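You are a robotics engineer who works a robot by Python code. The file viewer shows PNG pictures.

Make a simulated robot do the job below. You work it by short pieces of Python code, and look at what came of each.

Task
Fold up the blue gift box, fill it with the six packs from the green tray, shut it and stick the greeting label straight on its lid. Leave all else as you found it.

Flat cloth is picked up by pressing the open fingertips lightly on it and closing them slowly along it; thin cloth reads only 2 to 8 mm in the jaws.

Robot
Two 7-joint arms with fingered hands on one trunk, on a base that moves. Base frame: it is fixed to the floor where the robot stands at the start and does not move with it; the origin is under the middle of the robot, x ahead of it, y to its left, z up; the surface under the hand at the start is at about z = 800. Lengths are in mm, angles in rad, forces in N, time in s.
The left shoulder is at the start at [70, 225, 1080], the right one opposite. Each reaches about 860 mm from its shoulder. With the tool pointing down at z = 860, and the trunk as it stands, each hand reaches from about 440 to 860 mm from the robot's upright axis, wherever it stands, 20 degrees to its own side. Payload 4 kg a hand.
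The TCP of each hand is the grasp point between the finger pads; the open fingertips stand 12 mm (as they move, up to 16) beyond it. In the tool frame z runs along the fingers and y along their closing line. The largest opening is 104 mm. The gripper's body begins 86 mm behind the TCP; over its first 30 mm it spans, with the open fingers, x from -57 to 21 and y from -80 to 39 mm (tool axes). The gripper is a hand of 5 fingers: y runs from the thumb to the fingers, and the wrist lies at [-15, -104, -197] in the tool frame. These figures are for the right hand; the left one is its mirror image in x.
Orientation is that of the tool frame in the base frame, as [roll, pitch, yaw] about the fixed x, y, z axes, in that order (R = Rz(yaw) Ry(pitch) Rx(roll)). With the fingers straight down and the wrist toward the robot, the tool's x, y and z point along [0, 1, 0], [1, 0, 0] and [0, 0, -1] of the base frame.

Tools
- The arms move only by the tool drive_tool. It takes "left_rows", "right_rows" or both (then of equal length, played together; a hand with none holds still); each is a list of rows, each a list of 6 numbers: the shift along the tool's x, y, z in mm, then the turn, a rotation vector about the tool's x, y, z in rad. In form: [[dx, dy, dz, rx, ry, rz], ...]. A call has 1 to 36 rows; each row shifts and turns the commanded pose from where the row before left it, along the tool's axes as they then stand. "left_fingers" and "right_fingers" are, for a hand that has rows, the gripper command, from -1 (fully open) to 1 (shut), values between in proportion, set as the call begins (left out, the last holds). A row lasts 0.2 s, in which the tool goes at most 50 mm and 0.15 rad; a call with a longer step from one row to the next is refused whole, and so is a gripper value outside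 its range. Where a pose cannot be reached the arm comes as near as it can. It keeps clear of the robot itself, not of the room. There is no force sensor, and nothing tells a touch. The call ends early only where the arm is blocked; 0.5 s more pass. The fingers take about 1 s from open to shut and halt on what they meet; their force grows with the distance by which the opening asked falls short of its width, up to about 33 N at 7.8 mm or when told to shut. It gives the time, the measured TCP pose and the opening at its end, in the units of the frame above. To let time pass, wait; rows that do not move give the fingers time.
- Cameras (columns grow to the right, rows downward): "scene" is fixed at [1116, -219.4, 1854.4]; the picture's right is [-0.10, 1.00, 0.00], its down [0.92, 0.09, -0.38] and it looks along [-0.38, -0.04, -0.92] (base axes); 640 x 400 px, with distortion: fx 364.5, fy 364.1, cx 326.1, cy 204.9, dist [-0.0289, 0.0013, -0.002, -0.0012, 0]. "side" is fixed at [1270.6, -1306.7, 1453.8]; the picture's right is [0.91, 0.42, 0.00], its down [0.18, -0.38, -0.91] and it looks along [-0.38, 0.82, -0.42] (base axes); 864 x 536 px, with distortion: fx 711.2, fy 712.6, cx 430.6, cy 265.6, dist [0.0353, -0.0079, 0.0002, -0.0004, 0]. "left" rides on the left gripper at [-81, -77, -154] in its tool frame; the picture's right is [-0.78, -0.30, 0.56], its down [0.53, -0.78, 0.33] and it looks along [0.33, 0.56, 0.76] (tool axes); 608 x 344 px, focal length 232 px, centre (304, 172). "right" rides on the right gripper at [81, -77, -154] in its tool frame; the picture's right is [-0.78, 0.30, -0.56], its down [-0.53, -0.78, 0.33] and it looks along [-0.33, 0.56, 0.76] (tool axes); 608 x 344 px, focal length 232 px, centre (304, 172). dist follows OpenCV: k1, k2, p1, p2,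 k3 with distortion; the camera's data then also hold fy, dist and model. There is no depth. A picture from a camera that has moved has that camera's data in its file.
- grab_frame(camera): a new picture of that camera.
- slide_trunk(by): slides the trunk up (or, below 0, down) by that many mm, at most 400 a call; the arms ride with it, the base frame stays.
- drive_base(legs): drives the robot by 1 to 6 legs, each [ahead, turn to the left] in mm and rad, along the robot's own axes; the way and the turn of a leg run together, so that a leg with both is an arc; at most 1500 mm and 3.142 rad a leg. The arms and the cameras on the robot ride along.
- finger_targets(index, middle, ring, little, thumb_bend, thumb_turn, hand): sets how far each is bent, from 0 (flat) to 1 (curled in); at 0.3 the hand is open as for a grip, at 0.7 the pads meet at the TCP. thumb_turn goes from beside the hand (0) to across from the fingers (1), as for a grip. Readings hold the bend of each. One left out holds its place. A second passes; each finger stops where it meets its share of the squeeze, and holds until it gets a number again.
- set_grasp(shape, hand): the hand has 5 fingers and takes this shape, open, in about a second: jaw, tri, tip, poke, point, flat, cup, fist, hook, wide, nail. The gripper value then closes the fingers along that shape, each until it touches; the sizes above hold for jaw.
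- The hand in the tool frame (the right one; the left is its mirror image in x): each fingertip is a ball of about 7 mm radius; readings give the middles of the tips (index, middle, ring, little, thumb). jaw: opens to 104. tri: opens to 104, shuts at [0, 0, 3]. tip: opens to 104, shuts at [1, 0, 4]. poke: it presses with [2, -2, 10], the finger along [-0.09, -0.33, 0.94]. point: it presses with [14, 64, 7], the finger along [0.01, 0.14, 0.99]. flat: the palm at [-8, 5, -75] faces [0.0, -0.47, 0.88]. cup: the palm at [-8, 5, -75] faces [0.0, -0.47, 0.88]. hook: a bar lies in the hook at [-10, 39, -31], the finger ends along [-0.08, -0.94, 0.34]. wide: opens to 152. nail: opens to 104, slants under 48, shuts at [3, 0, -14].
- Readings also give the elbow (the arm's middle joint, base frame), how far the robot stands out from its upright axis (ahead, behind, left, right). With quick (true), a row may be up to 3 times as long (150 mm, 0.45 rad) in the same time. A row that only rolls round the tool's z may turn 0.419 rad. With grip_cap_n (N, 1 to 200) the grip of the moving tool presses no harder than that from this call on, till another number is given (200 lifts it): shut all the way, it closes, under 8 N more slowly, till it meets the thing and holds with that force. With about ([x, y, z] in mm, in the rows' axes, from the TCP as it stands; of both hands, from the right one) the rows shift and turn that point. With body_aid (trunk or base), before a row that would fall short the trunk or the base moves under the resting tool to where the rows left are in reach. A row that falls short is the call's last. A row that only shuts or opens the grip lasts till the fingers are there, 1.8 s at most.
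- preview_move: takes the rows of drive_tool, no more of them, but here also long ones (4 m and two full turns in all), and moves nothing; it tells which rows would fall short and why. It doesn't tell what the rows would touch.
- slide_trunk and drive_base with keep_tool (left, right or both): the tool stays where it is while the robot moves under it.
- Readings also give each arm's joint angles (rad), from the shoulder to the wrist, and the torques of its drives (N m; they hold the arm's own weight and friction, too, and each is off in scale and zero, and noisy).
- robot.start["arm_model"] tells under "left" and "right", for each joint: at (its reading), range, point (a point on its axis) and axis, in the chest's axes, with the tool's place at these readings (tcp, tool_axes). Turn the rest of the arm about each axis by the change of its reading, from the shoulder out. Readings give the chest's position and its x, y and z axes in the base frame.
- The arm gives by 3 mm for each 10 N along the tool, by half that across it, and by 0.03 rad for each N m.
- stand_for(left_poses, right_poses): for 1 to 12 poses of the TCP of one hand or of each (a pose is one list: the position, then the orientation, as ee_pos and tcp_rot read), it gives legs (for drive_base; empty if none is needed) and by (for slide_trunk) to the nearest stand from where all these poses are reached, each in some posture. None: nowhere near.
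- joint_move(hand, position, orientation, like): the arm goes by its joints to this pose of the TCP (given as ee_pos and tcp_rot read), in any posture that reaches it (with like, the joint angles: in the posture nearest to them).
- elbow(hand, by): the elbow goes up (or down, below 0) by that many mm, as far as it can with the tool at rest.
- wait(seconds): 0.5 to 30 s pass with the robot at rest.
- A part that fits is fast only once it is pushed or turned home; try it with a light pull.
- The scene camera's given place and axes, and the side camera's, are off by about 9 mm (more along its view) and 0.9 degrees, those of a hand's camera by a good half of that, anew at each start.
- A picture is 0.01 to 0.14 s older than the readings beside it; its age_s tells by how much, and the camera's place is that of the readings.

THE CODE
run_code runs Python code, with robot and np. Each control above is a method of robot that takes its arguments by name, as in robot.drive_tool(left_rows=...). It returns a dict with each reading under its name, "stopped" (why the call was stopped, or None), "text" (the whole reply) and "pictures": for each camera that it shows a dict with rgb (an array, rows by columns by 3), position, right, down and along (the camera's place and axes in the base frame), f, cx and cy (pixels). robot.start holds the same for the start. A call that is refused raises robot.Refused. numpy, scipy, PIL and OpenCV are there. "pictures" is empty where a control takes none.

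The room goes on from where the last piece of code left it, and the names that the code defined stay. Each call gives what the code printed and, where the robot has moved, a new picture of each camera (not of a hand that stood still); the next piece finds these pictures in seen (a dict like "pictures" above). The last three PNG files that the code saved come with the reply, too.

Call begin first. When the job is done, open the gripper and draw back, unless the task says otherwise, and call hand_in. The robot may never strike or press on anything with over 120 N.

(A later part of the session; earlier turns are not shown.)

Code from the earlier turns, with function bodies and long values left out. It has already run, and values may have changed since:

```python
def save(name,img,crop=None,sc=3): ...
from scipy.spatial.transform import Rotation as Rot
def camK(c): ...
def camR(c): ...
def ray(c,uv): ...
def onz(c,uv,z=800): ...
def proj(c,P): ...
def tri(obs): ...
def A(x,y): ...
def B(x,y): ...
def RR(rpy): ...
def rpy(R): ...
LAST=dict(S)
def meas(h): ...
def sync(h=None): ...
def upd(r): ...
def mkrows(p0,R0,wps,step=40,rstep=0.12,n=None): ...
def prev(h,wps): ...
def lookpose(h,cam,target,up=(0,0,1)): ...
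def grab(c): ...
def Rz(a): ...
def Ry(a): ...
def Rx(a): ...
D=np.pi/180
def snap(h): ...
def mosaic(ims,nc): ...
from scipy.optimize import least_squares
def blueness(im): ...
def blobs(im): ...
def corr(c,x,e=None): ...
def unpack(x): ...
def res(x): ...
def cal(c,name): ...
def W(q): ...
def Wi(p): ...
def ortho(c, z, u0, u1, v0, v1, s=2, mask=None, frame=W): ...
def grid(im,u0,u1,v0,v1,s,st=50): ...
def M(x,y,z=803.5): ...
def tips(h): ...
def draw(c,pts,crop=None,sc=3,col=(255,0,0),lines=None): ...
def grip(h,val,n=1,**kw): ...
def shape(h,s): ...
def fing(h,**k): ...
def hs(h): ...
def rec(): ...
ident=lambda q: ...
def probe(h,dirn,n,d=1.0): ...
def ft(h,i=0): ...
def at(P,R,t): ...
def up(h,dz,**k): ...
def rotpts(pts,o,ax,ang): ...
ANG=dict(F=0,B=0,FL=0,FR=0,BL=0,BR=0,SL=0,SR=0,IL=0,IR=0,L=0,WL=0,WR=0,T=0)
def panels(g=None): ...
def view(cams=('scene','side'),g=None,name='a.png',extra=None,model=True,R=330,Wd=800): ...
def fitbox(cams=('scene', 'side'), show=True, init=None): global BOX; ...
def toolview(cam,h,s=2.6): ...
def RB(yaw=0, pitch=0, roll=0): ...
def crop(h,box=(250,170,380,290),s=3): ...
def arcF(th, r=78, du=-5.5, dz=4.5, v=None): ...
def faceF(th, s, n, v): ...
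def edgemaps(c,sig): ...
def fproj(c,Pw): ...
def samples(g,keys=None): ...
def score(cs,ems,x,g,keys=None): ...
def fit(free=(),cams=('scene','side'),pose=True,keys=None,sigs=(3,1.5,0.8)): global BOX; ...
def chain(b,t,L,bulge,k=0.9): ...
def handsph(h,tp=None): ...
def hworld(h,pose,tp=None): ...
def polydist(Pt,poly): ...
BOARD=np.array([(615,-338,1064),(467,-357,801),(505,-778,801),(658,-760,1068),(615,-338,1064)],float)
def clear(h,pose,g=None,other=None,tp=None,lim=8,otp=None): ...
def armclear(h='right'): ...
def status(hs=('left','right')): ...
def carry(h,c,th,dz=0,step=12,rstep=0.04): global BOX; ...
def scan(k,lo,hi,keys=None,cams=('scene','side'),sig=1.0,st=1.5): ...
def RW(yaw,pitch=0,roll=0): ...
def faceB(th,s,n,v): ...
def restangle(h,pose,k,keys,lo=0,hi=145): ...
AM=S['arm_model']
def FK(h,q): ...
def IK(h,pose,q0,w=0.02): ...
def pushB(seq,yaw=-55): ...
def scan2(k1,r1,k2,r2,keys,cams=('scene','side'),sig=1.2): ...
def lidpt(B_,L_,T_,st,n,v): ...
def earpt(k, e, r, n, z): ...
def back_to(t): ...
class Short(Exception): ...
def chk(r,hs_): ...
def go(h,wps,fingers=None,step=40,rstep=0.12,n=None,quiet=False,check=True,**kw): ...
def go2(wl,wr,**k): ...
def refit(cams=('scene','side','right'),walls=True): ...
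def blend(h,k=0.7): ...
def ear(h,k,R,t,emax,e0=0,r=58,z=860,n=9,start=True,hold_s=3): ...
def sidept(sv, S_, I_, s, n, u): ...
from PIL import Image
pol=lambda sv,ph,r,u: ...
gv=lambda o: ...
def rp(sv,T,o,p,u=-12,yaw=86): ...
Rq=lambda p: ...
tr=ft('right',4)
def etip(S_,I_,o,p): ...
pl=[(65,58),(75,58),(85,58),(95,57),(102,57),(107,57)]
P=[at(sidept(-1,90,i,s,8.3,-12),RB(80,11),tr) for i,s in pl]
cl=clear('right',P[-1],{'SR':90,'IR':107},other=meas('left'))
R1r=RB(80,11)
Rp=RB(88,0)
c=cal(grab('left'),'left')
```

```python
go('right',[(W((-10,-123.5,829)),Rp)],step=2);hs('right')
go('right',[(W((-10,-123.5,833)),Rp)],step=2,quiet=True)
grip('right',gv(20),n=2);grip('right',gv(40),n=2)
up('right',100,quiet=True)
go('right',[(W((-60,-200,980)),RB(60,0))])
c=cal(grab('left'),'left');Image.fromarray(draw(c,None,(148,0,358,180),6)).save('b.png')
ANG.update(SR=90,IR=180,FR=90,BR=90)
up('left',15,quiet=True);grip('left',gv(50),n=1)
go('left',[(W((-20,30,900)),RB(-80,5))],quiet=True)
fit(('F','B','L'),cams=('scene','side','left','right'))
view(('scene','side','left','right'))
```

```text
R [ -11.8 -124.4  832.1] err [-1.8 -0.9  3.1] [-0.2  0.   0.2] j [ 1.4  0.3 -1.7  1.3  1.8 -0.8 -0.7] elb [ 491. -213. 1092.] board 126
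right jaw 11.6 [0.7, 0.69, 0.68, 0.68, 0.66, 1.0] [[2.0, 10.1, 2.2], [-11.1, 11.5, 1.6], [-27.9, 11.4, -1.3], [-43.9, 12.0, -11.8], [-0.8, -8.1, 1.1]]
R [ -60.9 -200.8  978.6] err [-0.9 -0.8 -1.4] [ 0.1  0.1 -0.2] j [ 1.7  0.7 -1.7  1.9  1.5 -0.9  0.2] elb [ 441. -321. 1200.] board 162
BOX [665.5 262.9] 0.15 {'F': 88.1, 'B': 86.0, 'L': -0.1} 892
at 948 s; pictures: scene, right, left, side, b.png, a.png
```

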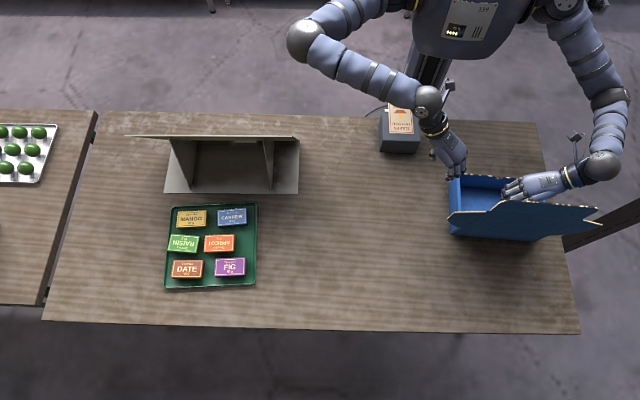

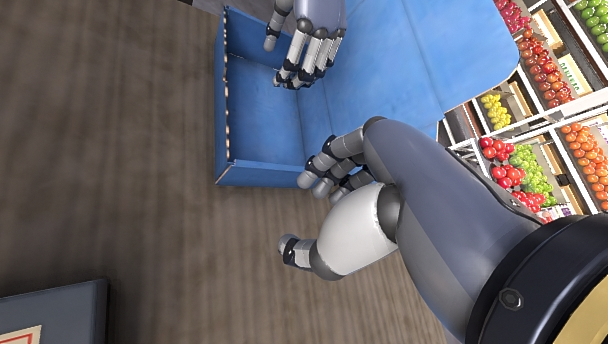

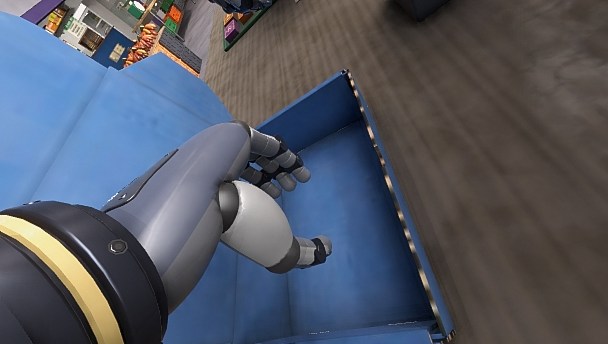

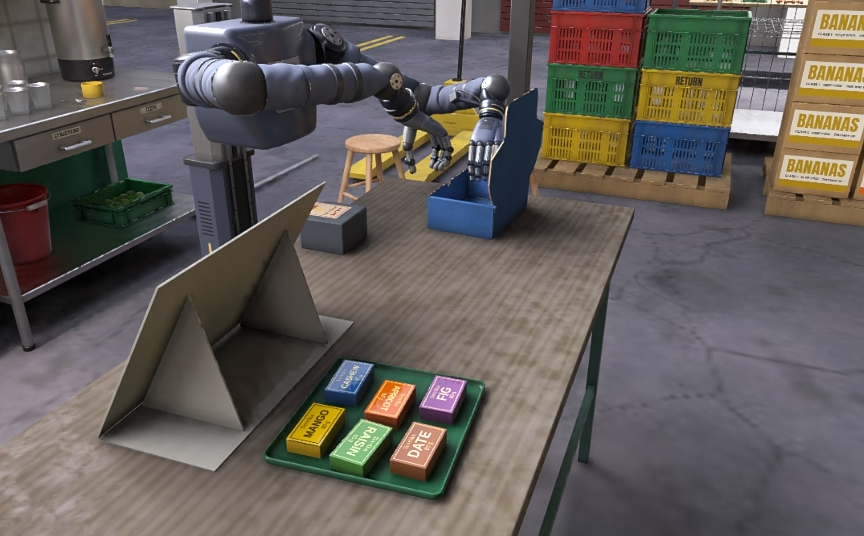

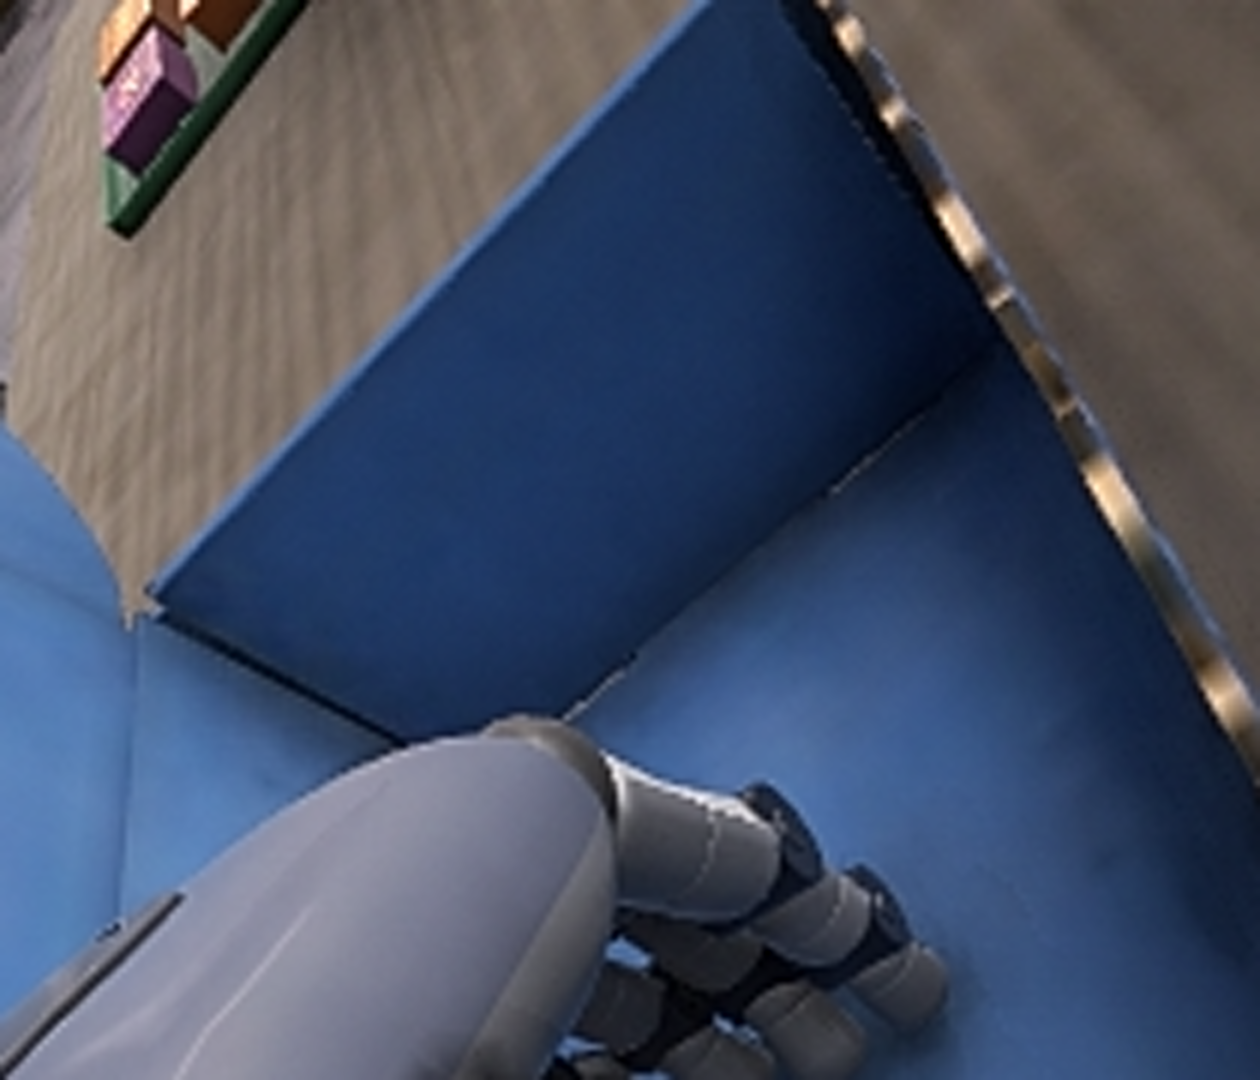

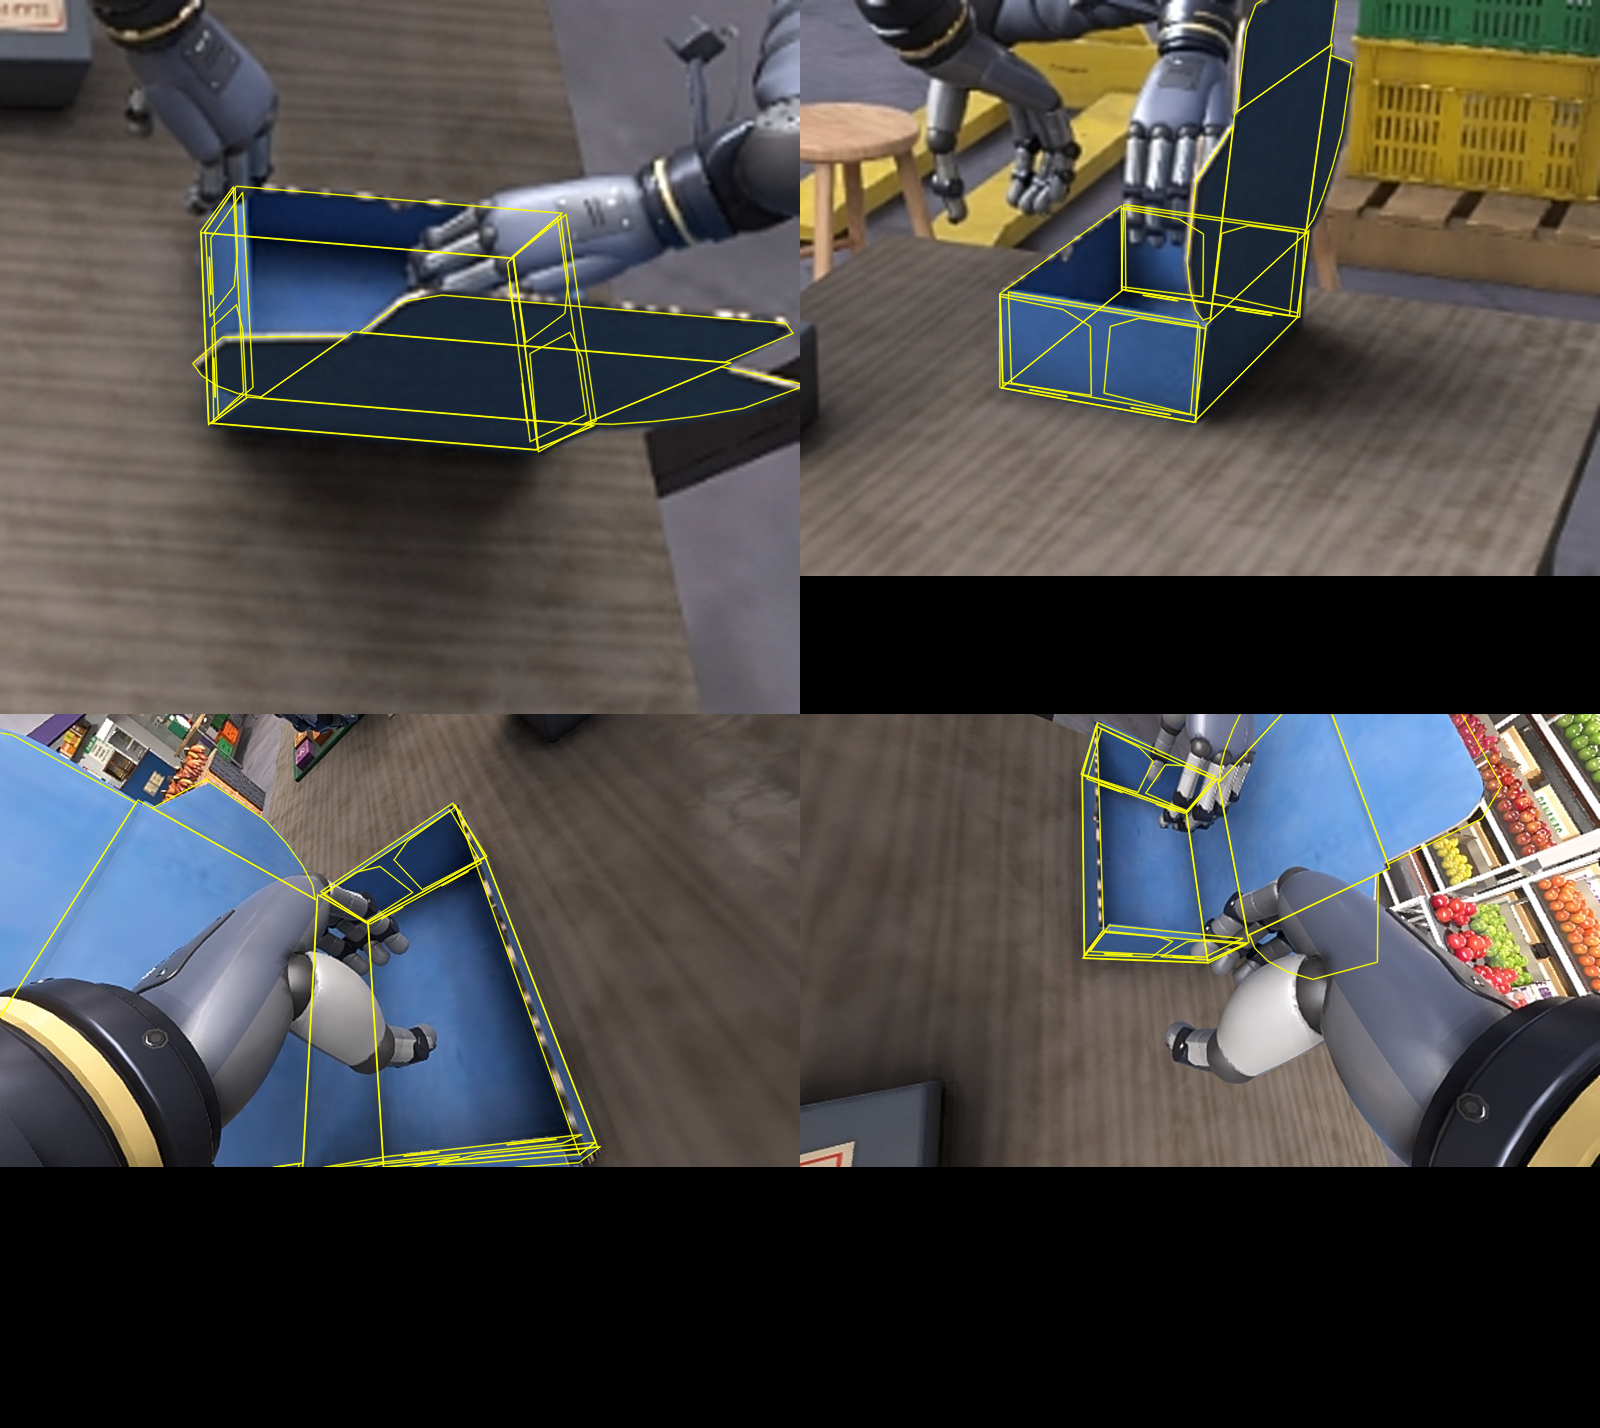

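```python
print(BOARD)
cs=cal(grab('scene'),'scene');cd=cal(grab('side'),'side')
Image.fromarray(draw(cs,None,(155,195,270,297),12)).save('a.png')
Image.fromarray(draw(cd,None,(255,350,495,505),7)).save('b.png')
```

```text
[[ 615. -338. 1064.]
 [ 467. -357.  801.]
 [ 505. -778.  801.]
 [ 658. -760. 1068.]
 [ 615. -338. 1064.]]
at 948 s; pictures: a.png, b.png
```

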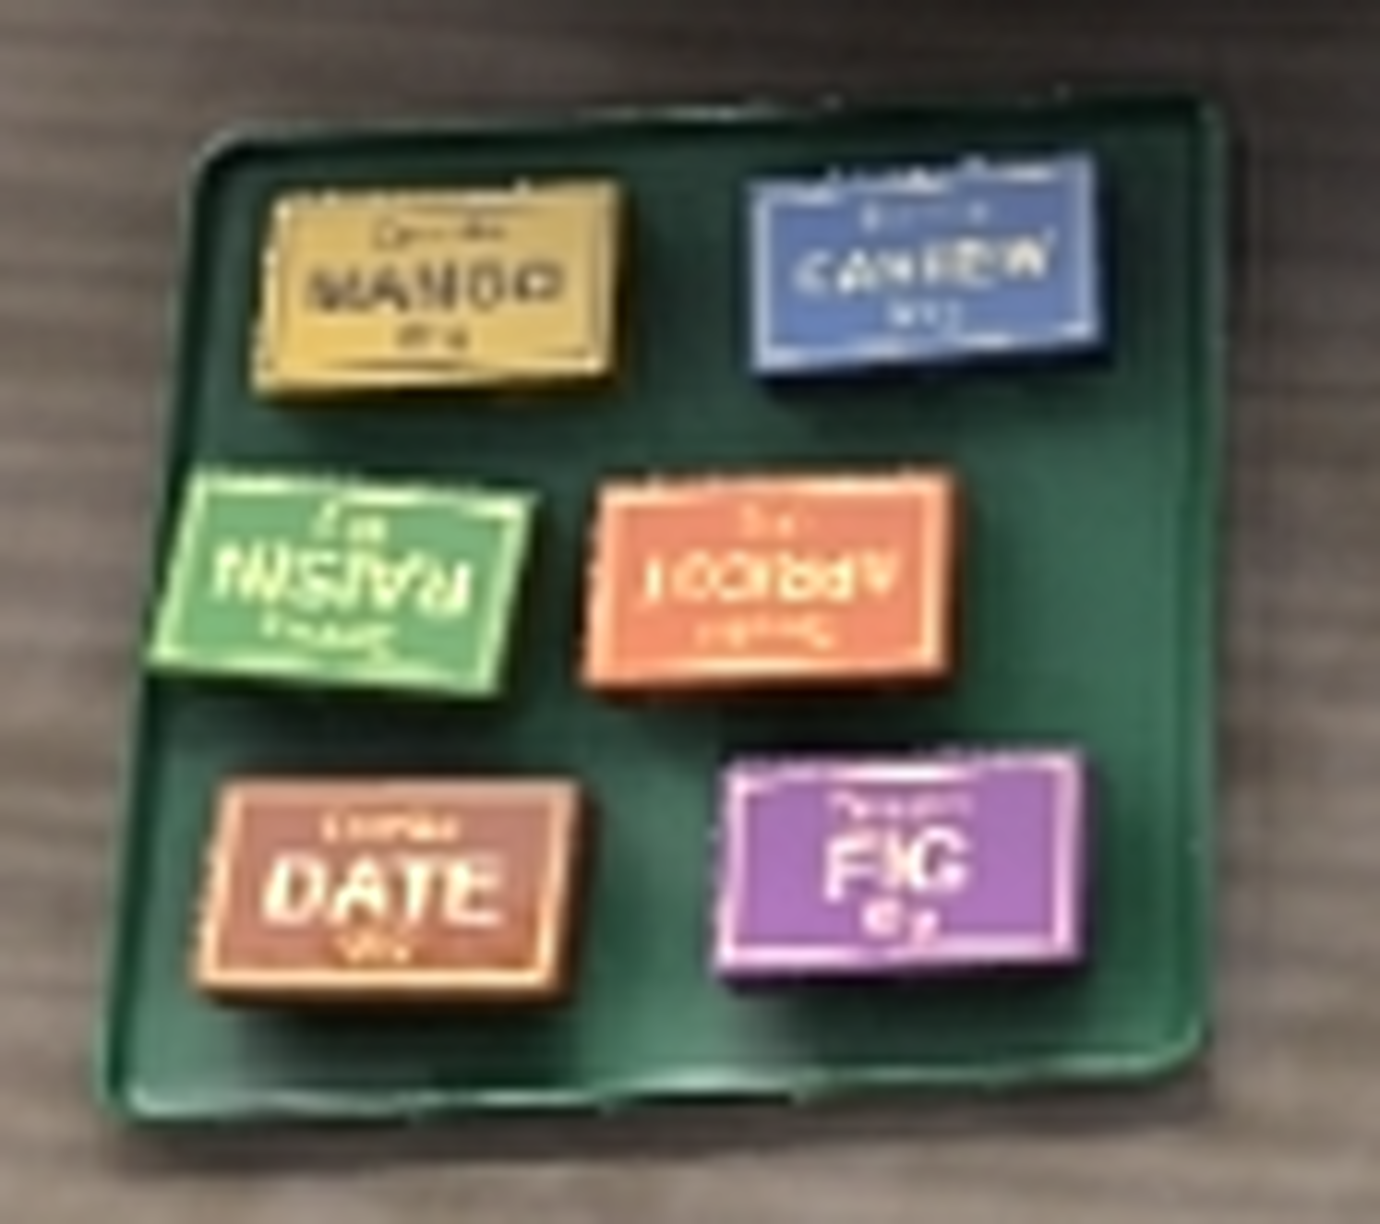

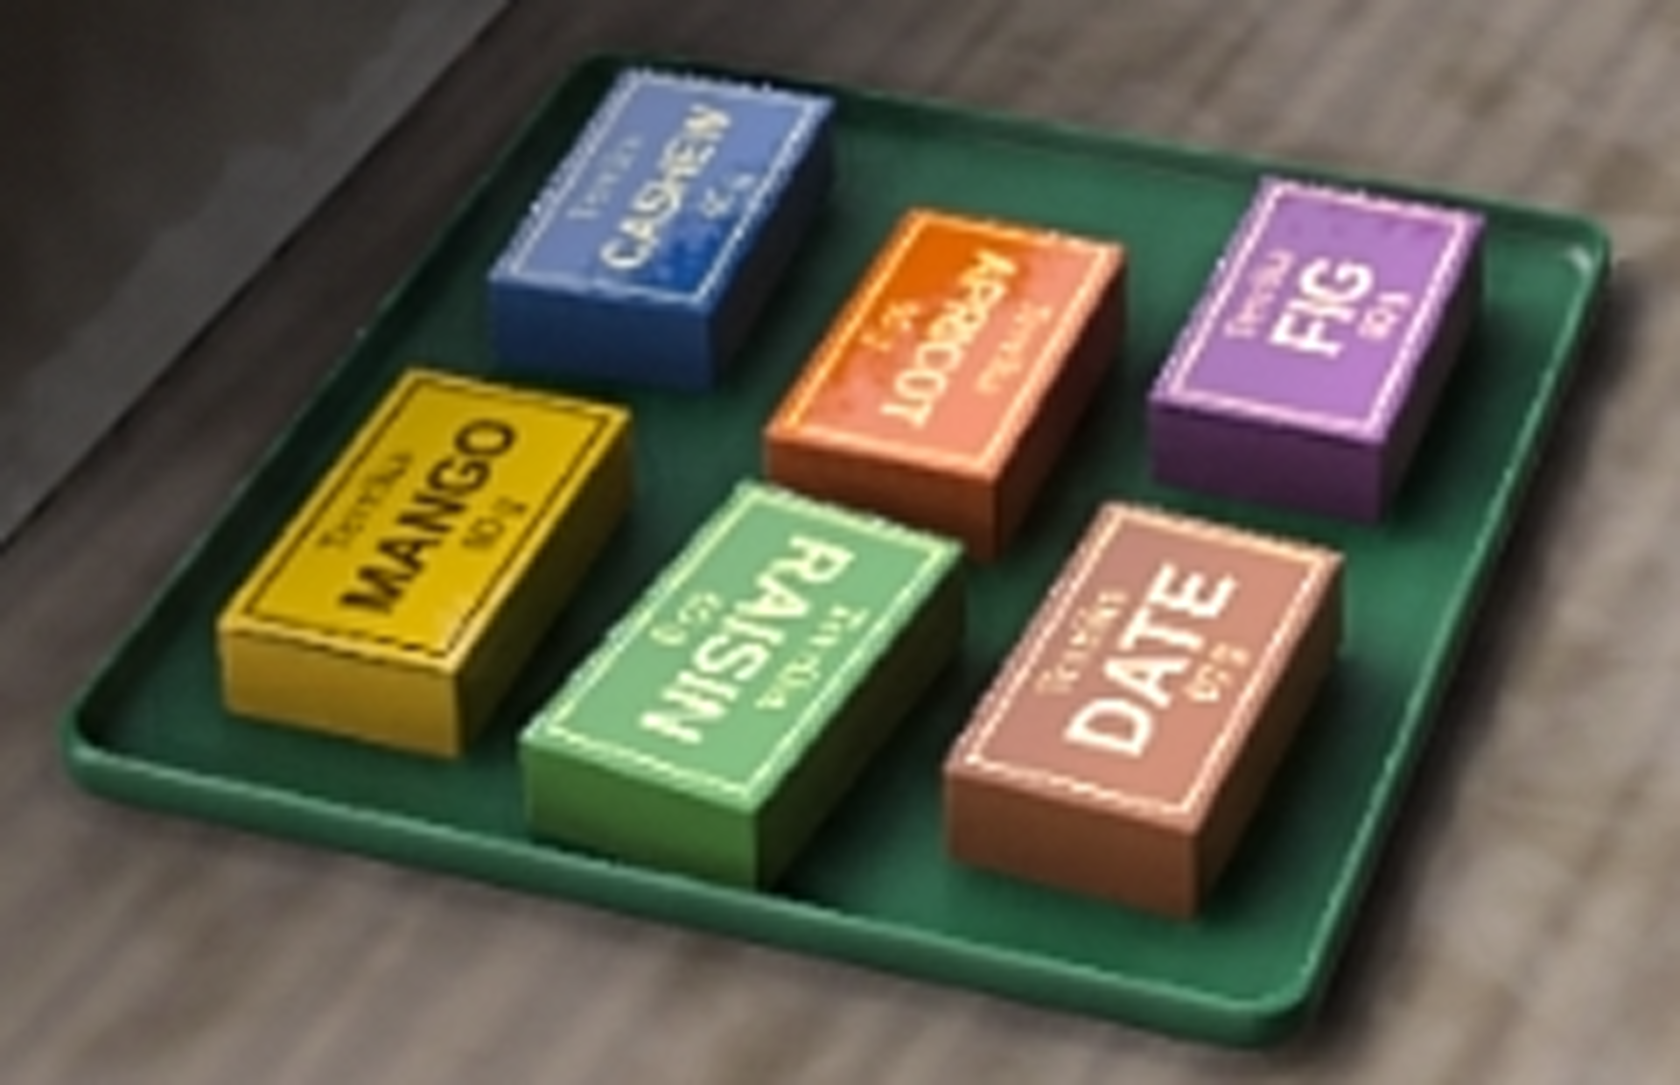

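```python
sc=lambda p:(np.array(p)+.5)/12-.5+(155,195)
sd=lambda p:(np.array(p)+.5)/7-.5+(255,350)
obs={'MANGO':([(277,190),(622,180),(612,378),(252,395)],[(217,628),(410,368),(632,408),(455,675)]),
'CASHEW':([(750,182),(1095,153),(1103,342),(752,375)],[(488,278),(622,68),(835,97),(708,312)]),
'RAISIN':([(192,470),(540,492),(497,695),(147,665)],[(520,737),(745,480),(965,545),(755,812)]),
'APRICOT':([(597,480),(953,470),(945,675),(582,688)],[(765,432),(910,208),(1127,247),(995,480)]),
'DATE':([(222,780),(582,778),(560,990),(195,990)],[(945,768),(1105,503),(1343,553),(1197,825)]),
'FIG':([(725,760),(1085,748),(1080,960),(714,975)],[(1148,402),(1263,178),(1483,215),(1383,443)])}
PK={}
for k,(a,b) in obs.items():
    T=[tri([(cs,sc(p)),(cd,sd(q))]) for p,q in zip(a,b)];P=np.array([t[0] for t in T])
    e=(P[1]-P[0]+P[2]-P[3])/2;f=(P[3]-P[0]+P[2]-P[1])/2
    yaw=np.degrees(np.arctan2(-e[0],e[1]))
    PK[k]=(P.mean(0),yaw);print(k,P.mean(0).round(1),'len',np.linalg.norm(e).round(1),'wid',np.linalg.norm(f).round(1),'yaw',round(yaw,1),round(np.degrees(np.arctan2(f[1],f[0])),1),'res',np.round(np.mean([t[1] for t in T]),2))
# height from the side view
for k,top,bot in (('DATE',(1197,825),(1192,918)),('MANGO',(455,675),(460,757))):
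    p=onz(cd,[sd(top)],PK[k][0][2])[0];zs=np.arange(795,815,.25)
    d=[np.linalg.norm(proj(cd,(p[0],p[1],z))[0]-sd(bot)) for z in zs];print(k,'bottom z',zs[np.argmin(d)],min(d))
print('tray',[tri([(cs,sc(p)),(cd,sd(q))])[0].round() for p,q in (((205,150),(65,738)),((1215,105),(590,58)),((1200,1055),(1603,228)),((112,1108),(1290,1005)))])
print(AM['left']['point'],AM['left']['tcp'],LAST['chest position'],LAST['trunk travel left (down, up)'])
```

```text
MANGO [ 780.1 -641.2  828.7] len 87.1 wid 51.7 yaw 8.3 8.0 res 0.47
CASHEW [ 762.8 -522.3  828.9] len 85.9 wid 50.4 yaw 11.4 11.9 res 0.27
RAISIN [ 856.8 -647.4  828.9] len 85.6 wid 49.9 yaw 1.2 1.0 res 0.44
APRICOT [ 846.2 -544.9  828.6] len 86.3 wid 50.8 yaw 8.0 7.9 res 0.42
DATE [ 928.7 -619.3  828.6] len 85.2 wid 50.0 yaw 5.9 6.6 res 0.49
FIG [ 911.4 -500.4  827.8] len 85.4 wid 50.7 yaw 8.1 8.6 res 0.43
DATE bottom z 806.75 0.659943303632683
MANGO bottom z 809.0 0.13763711627948638
tray [array([ 746., -715.,  817.]), array([ 706., -462.,  811.]), array([ 948., -426.,  812.]), array([ 985., -678.,  814.])]
[[69.8, 155.0, 0.1], [69.8, 225.0, 0.1], [155.2, 262.9, -32.7], [364.2, 342.2, -94.2], [416.9, 298.3, -19.9], [489.5, 192.0, 147.1], [522.6, 192.0, 103.2]] [593.9, 177.0, -50.2] [111.4, 103.9, 1161.5] [-656.0, 284.0]
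at 948 s; pictures: none, as the robot has not moved
```

```python
def FKc(h,q,ch):
    m=AM[h];R=np.eye(3);t=np.zeros(3);pts=[]
    for i in range(7):
        a=np.array(m['axis'][i]);p=np.array(m['point'][i]);pts.append(R@p+t)
        Ri=Rot.from_rotvec(a*(q[i]-m['at'][i])).as_matrix();t=t+R@(p-Ri@p);R=R@Ri
    C=Rz(ch[3]*D);o=np.array(ch[:3],float)
    return C@(R@np.array(m['tcp'])+t)+o,C@R@np.array(m['tool_axes']).T,np.array(pts)@C.T+o
def armpts(pts):
    L=lambda a,b:a+np.outer(np.linspace(0,1,10),b-a)
    return np.vstack([L(pts[1],pts[3]),L(pts[3],pts[5])]),np.r_[[58]*10,[50]*10]
def IKs(h,pose,ch,n=14,seed=0):
    rg=np.array(AM[h]['range']);rs=np.random.RandomState(seed);out=[]
    for k in range(n):
        q0=rg[:,0]+(rg[:,1]-rg[:,0])*(0.15+0.7*rs.rand(7))
        def f(q):
            p,R,_=FKc(h,q,ch);return np.r_[(p-pose[0])/100,Rot.from_matrix(R@pose[1].T).as_rotvec()*2,0.003*(q-q0)]
        s=least_squares(f,q0,bounds=(rg[:,0]+.05,rg[:,1]-.05),max_nfev=60)
        if np.linalg.norm(s.fun[:6])<0.02:
            _,_,pts=FKc(h,s.x,ch);P,r=armpts(pts);out.append((round(float((polydist(P,BOARD)-r).min())),s.x.round(2),pts[3].round()))
    return sorted(out,key=lambda o:-o[0])
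import time;t0=time.time()
ch=(202,-640,1330,97)
for k in ('DATE','FIG','MANGO','CASHEW'):
    p,yw=PK[k]
    pose=(np.array([p[0]-8,p[1],822]),RW(yw+90))
    o=IKs('right',pose,ch,n=6)
    print(k,len(o));[print('   ',a) for a in o[:1]+o[-1:]]
print(time.time()-t0)
cs=cal(grab('scene'),'scene');cd=cal(grab('side'),'side')
rx,ry=111.3,101
box=lambda x0,x1,y0,y1,z:np.array([(rx+x0,ry+y0,z),(rx+x1,ry+y0,z),(rx+x1,ry+y1,z),(rx+x0,ry+y1,z),(rx+x0,ry+y0,z)])
L=[box(-80,80,-80,80,z) for z in (600,800)]+[np.array([(rx,ry,0),(rx,ry,1160)])]+[np.array([(rx+270*np.cos(a),ry+270*np.sin(a),0) for a in np.linspace(0,6.3,30)])]
Image.fromarray(draw(cd,None,(100,0,400,330),4,lines=L)).save('a.png')
Image.fromarray(draw(cs,None,(330,0,560,170),6,lines=L)).save('b.png')
```

```text
DATE 4
    (69, array([-0.6,  1. , -2. ,  0.3, -1.4, -1.4, -2.4]), array([ 702., -615., 1179.]))
    (36, array([-0.7,  0.8,  1.5,  0.3,  1.5, -1.4, -2.1]), array([ 676., -651., 1156.]))
FIG 4
    (142, array([-0.1,  1.4, -1.9,  0.8, -1.8, -1.2, -2.5]), array([ 736., -522., 1246.]))
    (-23, array([-0.5,  0.6,  1.4,  0.8,  1.3, -1.4, -1.7]), array([ 635., -636., 1100.]))
MANGO 2
    (-35, array([-0.9,  0.1,  1.3,  1.3, -1.6,  1.3,  1.4]), array([ 510., -780., 1119.]))
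    (-41, array([-0.7,  0.1,  1.6,  1.3,  1.3, -1.6, -1.8]), array([ 496., -734., 1072.]))
CASHEW 2
    (-44, array([-0.8,  0.2,  1.2,  1.5, -1.7,  1.3,  1.7]), array([ 515., -747., 1089.]))
    (-45, array([-0.6,  0.1,  1.4,  1.5,  1.2, -1.4, -1.5]), array([ 496., -713., 1058.]))
1.614565134048462
at 948 s; pictures: a.png, b.png
```

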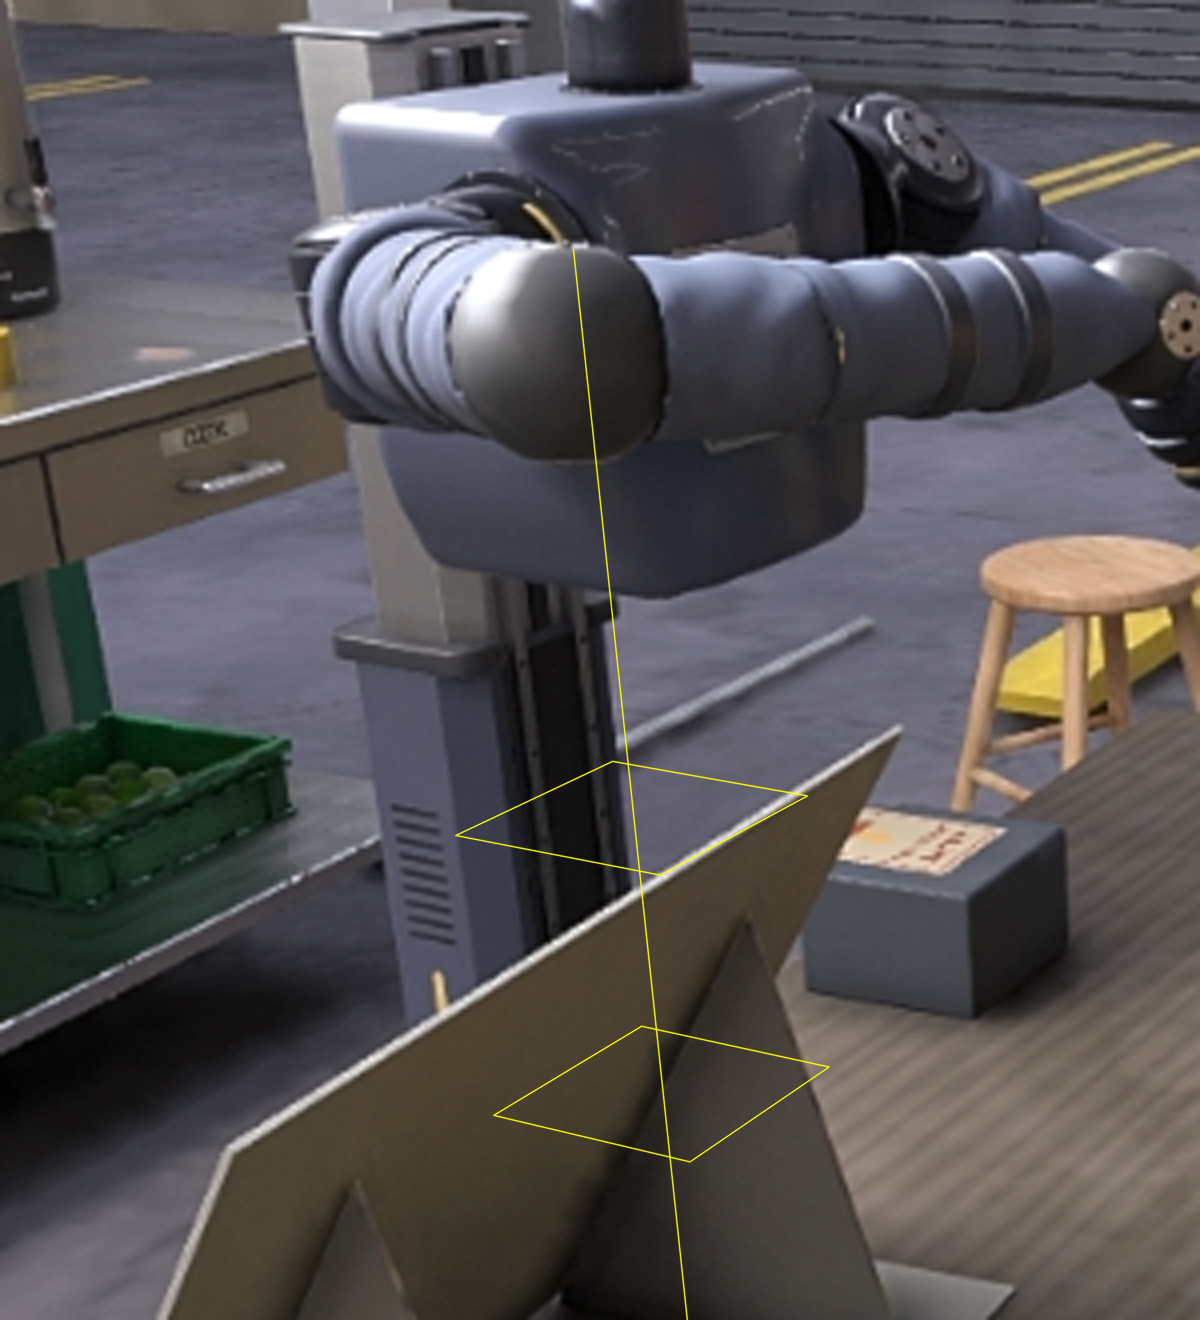

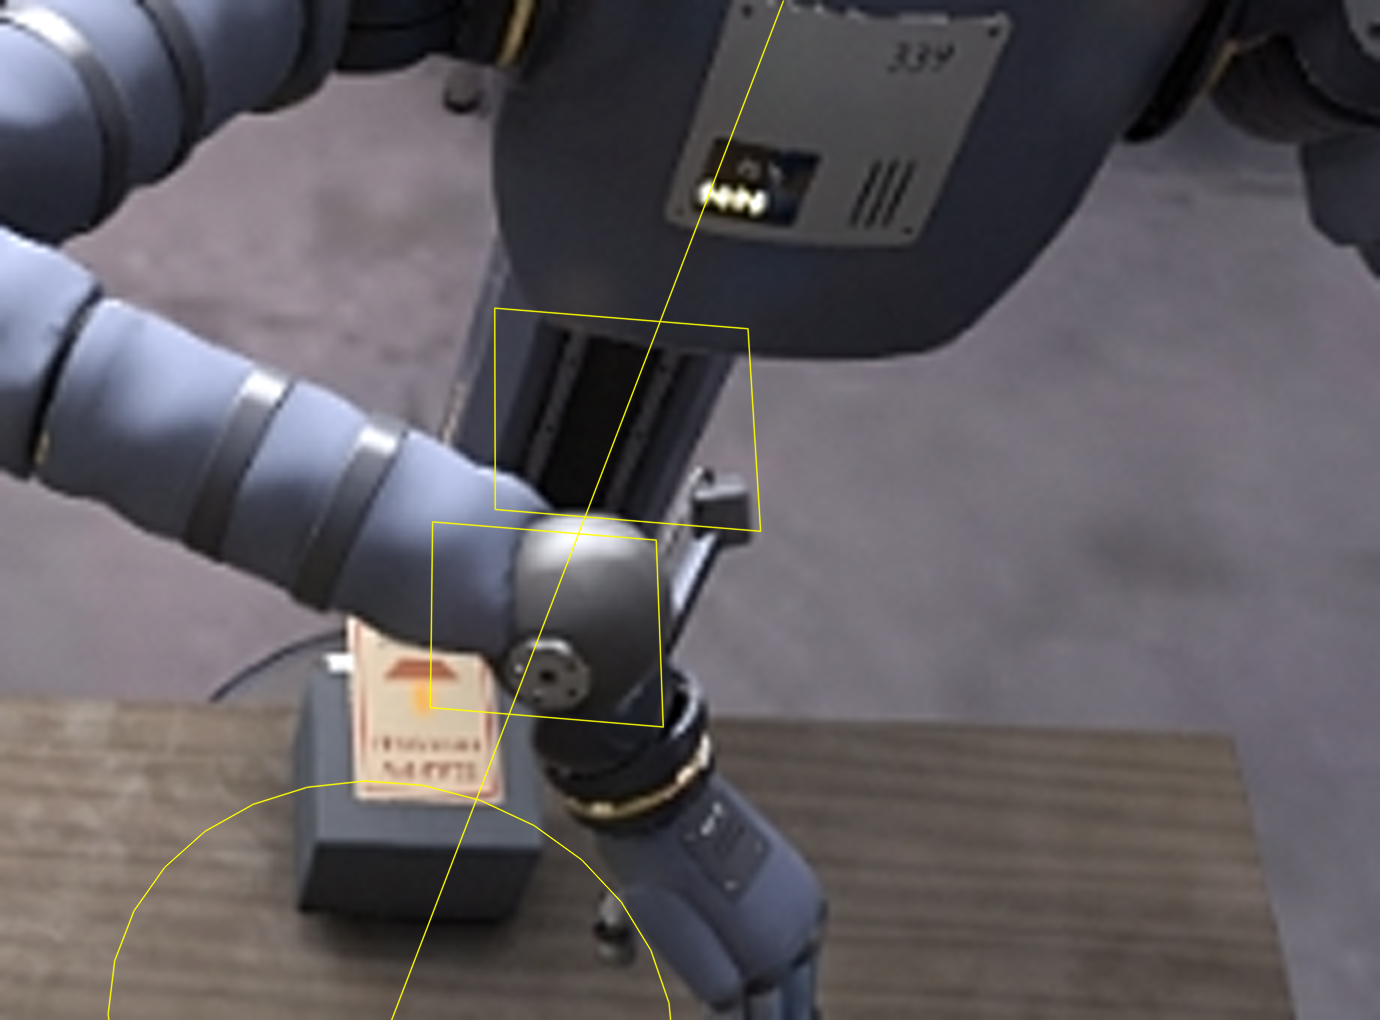

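```python
def sweep(h,pose,ch,q0,n=9):
    # walk the self-motion by biasing joint 3
    rg=np.array(AM[h]['range']);out=[];q=np.array(q0,float)
    for j3 in np.linspace(-0.6,-2.2,n):
        def f(x):
            p,R,_=FKc(h,x,ch);return np.r_[(p-pose[0])/100,Rot.from_matrix(R@pose[1].T).as_rotvec()*2,0.5*(x[2]-j3)]
        s=least_squares(f,np.clip(q,rg[:,0]+.06,rg[:,1]-.06),bounds=(rg[:,0]+.05,rg[:,1]-.05),max_nfev=80)
        if np.linalg.norm(s.fun[:6])<0.02:
            q=s.x;_,_,pts=FKc(h,q,ch);P,r=armpts(pts);out.append((round(float((polydist(P,BOARD)-r).min())),q.round(1).tolist(),pts[3].round().tolist()))
    return out
for ch in ((340,-500,1300,0),(340,-520,1300,-15)):
  print(ch)
  for k in PK:
    p,yw=PK[k];ro=12 if p[0]>900 else 0
    pose=(np.array([p[0]-8,p[1],822]),RW(yw-90,0,ro))
    o=sweep('left',pose,ch,[0.9,0.5,-0.7,1.3,1.5,-1.4,-1.0],5)
    print(' ',k,[a[0] for a in o],o[2] if len(o)>2 else None)
  for c in ((690,30),(690,130)):
    o=sweep('left',(np.array([c[0],c[1],818.]),RW(0)),ch,[0.7,0.6,-0.9,2.0,0.5,-1.6,0.9],5);print('  box',c,[a[0] for a in o],o[0] if o else None)
```

```text
(340, -500, 1300, 0)
  MANGO [-43, -21, 13, 60, 81] (13, [0.8, 0.1, -1.4, 1.3, 1.0, -0.8, -0.3], [647.0, -256.0, 1071.0])
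  CASHEW [-16, 21, 39, 58, 73] (39, [0.8, 0.5, -1.4, 1.7, 1.0, -0.8, -0.3], [619.0, -142.0, 1081.0])
  RAISIN [-56, -28, 21, 65, 105] (21, [0.9, -0.0, -1.4, 0.9, 1.4, -0.8, -0.8], [676.0, -310.0, 1108.0])
  APRICOT [-3, 37, 71, 101, 125] (71, [0.9, 0.3, -1.4, 1.3, 1.3, -0.8, -0.6], [661.0, -197.0, 1100.0])
  DATE [-50, -13, 31, 70, 104] (31, [1.0, -0.0, -1.4, 0.8, 1.3, -0.7, -0.9], [682.0, -303.0, 1115.0])
  FIG [23, 61, 93, 118, 138] (93, [0.9, 0.3, -1.4, 1.2, 1.3, -0.7, -0.8], [663.0, -181.0, 1110.0])
  box (690, 30) [261, 261, 261, 261, 261] (261, [-0.4, 1.5, -0.6, 1.7, -0.7, -0.1, 2.2], [418.0, 55.0, 1276.0])
  box (690, 130) [261, 261, 261, 261, 261] (261, [-0.3, 1.5, -0.6, 1.3, -0.0, 0.2, 1.5], [413.0, 53.0, 1256.0])
(340, -520, 1300, -15)
  MANGO [-29, 18, 55, 89, 92] (55, [0.8, 0.5, -1.4, 1.6, 0.9, -0.7, -0.0], [706.0, -240.0, 1088.0])
  CASHEW [20, 41, 60, 73, 80] (60, [0.7, 0.8, -1.4, 1.9, 0.9, -0.6, -0.0], [671.0, -134.0, 1121.0])
  RAISIN [-43, 10, 60, 102, 138] (60, [0.9, 0.4, -1.4, 1.3, 1.3, -0.7, -0.6], [732.0, -275.0, 1110.0])
  APRICOT [42, 77, 106, 130, 149] (106, [0.8, 0.7, -1.4, 1.6, 1.3, -0.6, -0.4], [707.0, -179.0, 1125.0])
  DATE [-29, 23, 69, 107, 139] (69, [0.9, 0.4, -1.4, 1.3, 1.2, -0.6, -0.5], [735.0, -264.0, 1117.0])
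  FIG [59, 94, 120, 141, 159] (120, [0.8, 0.8, -1.4, 1.5, 1.2, -0.5, -0.5], [705.0, -161.0, 1137.0])
  box (690, 30) [] None
  box (690, 130) [220, 220, 220, 220, 220] (220, [-1.0, 1.6, -0.6, 1.2, 1.3, 0.7, 0.7], [560.0, -4.0, 1287.0])
at 948 s; pictures: none, as the robot has not moved
```

```python
go('right',[(np.array([470,-200,1020.]),RW(30))])
go('left',[(W((-40,40,950)),RB(-60))],quiet=True)
grip('left',0.1,n=1)
go('left',[(W((-85,45,950)),RB(0))],quiet=True);blend('left')
go('left',[(W((-85,45,862)),RB(0))],step=20)
grip('left',1,n=4,grip_cap_n=22);hs('left')
carry('left',(700,55),10,step=15)
grip('left',0.3,n=2)
up('left',80,quiet=True)
fit(('F','B','L'),cams=('scene','side','left'))
view(('scene','side','left','right'))
```

```text
R [-197.8 -461.6 1018.7] err [-1.1  0.7 -1.3] [ 0.1 -0.1 -0. ] j [ 1.9  1.7 -1.6  2.4  1.6 -1.1  0.2] elb [ 147. -451. 1152.] board 234
L [-85.   45.  859.1] err [ 0.  -0.  -2.9] [-0.1 -0.1  0.1] j [ 0.6  0.9 -0.8  2.3  0.5 -1.5  1. ] elb [311. 578. 989.] 
left jaw 0.0 [0.71, 0.71, 0.71, 0.72, 0.68, 1.0] [[-8.9, 3.0, 3.0], [11.1, 2.5, 3.1], [27.4, 2.4, 0.0], [42.8, 1.5, -12.6], [-1.8, -9.3, 2.4]]
L [-85.7  44.5 860.8] err [-0.7 -0.5 -1.2] [ 0.2  0.1 -0.1] j [ 0.8  0.1 -1.1  1.8  0.2 -1.9  1.3] elb [426. 356. 939.] 
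BOX [702.6  69.3] 19.49 {'F': 87.1, 'B': 106.8, 'L': -30.5} 731
at 965 s; pictures: scene, right, left, side, a.png
```

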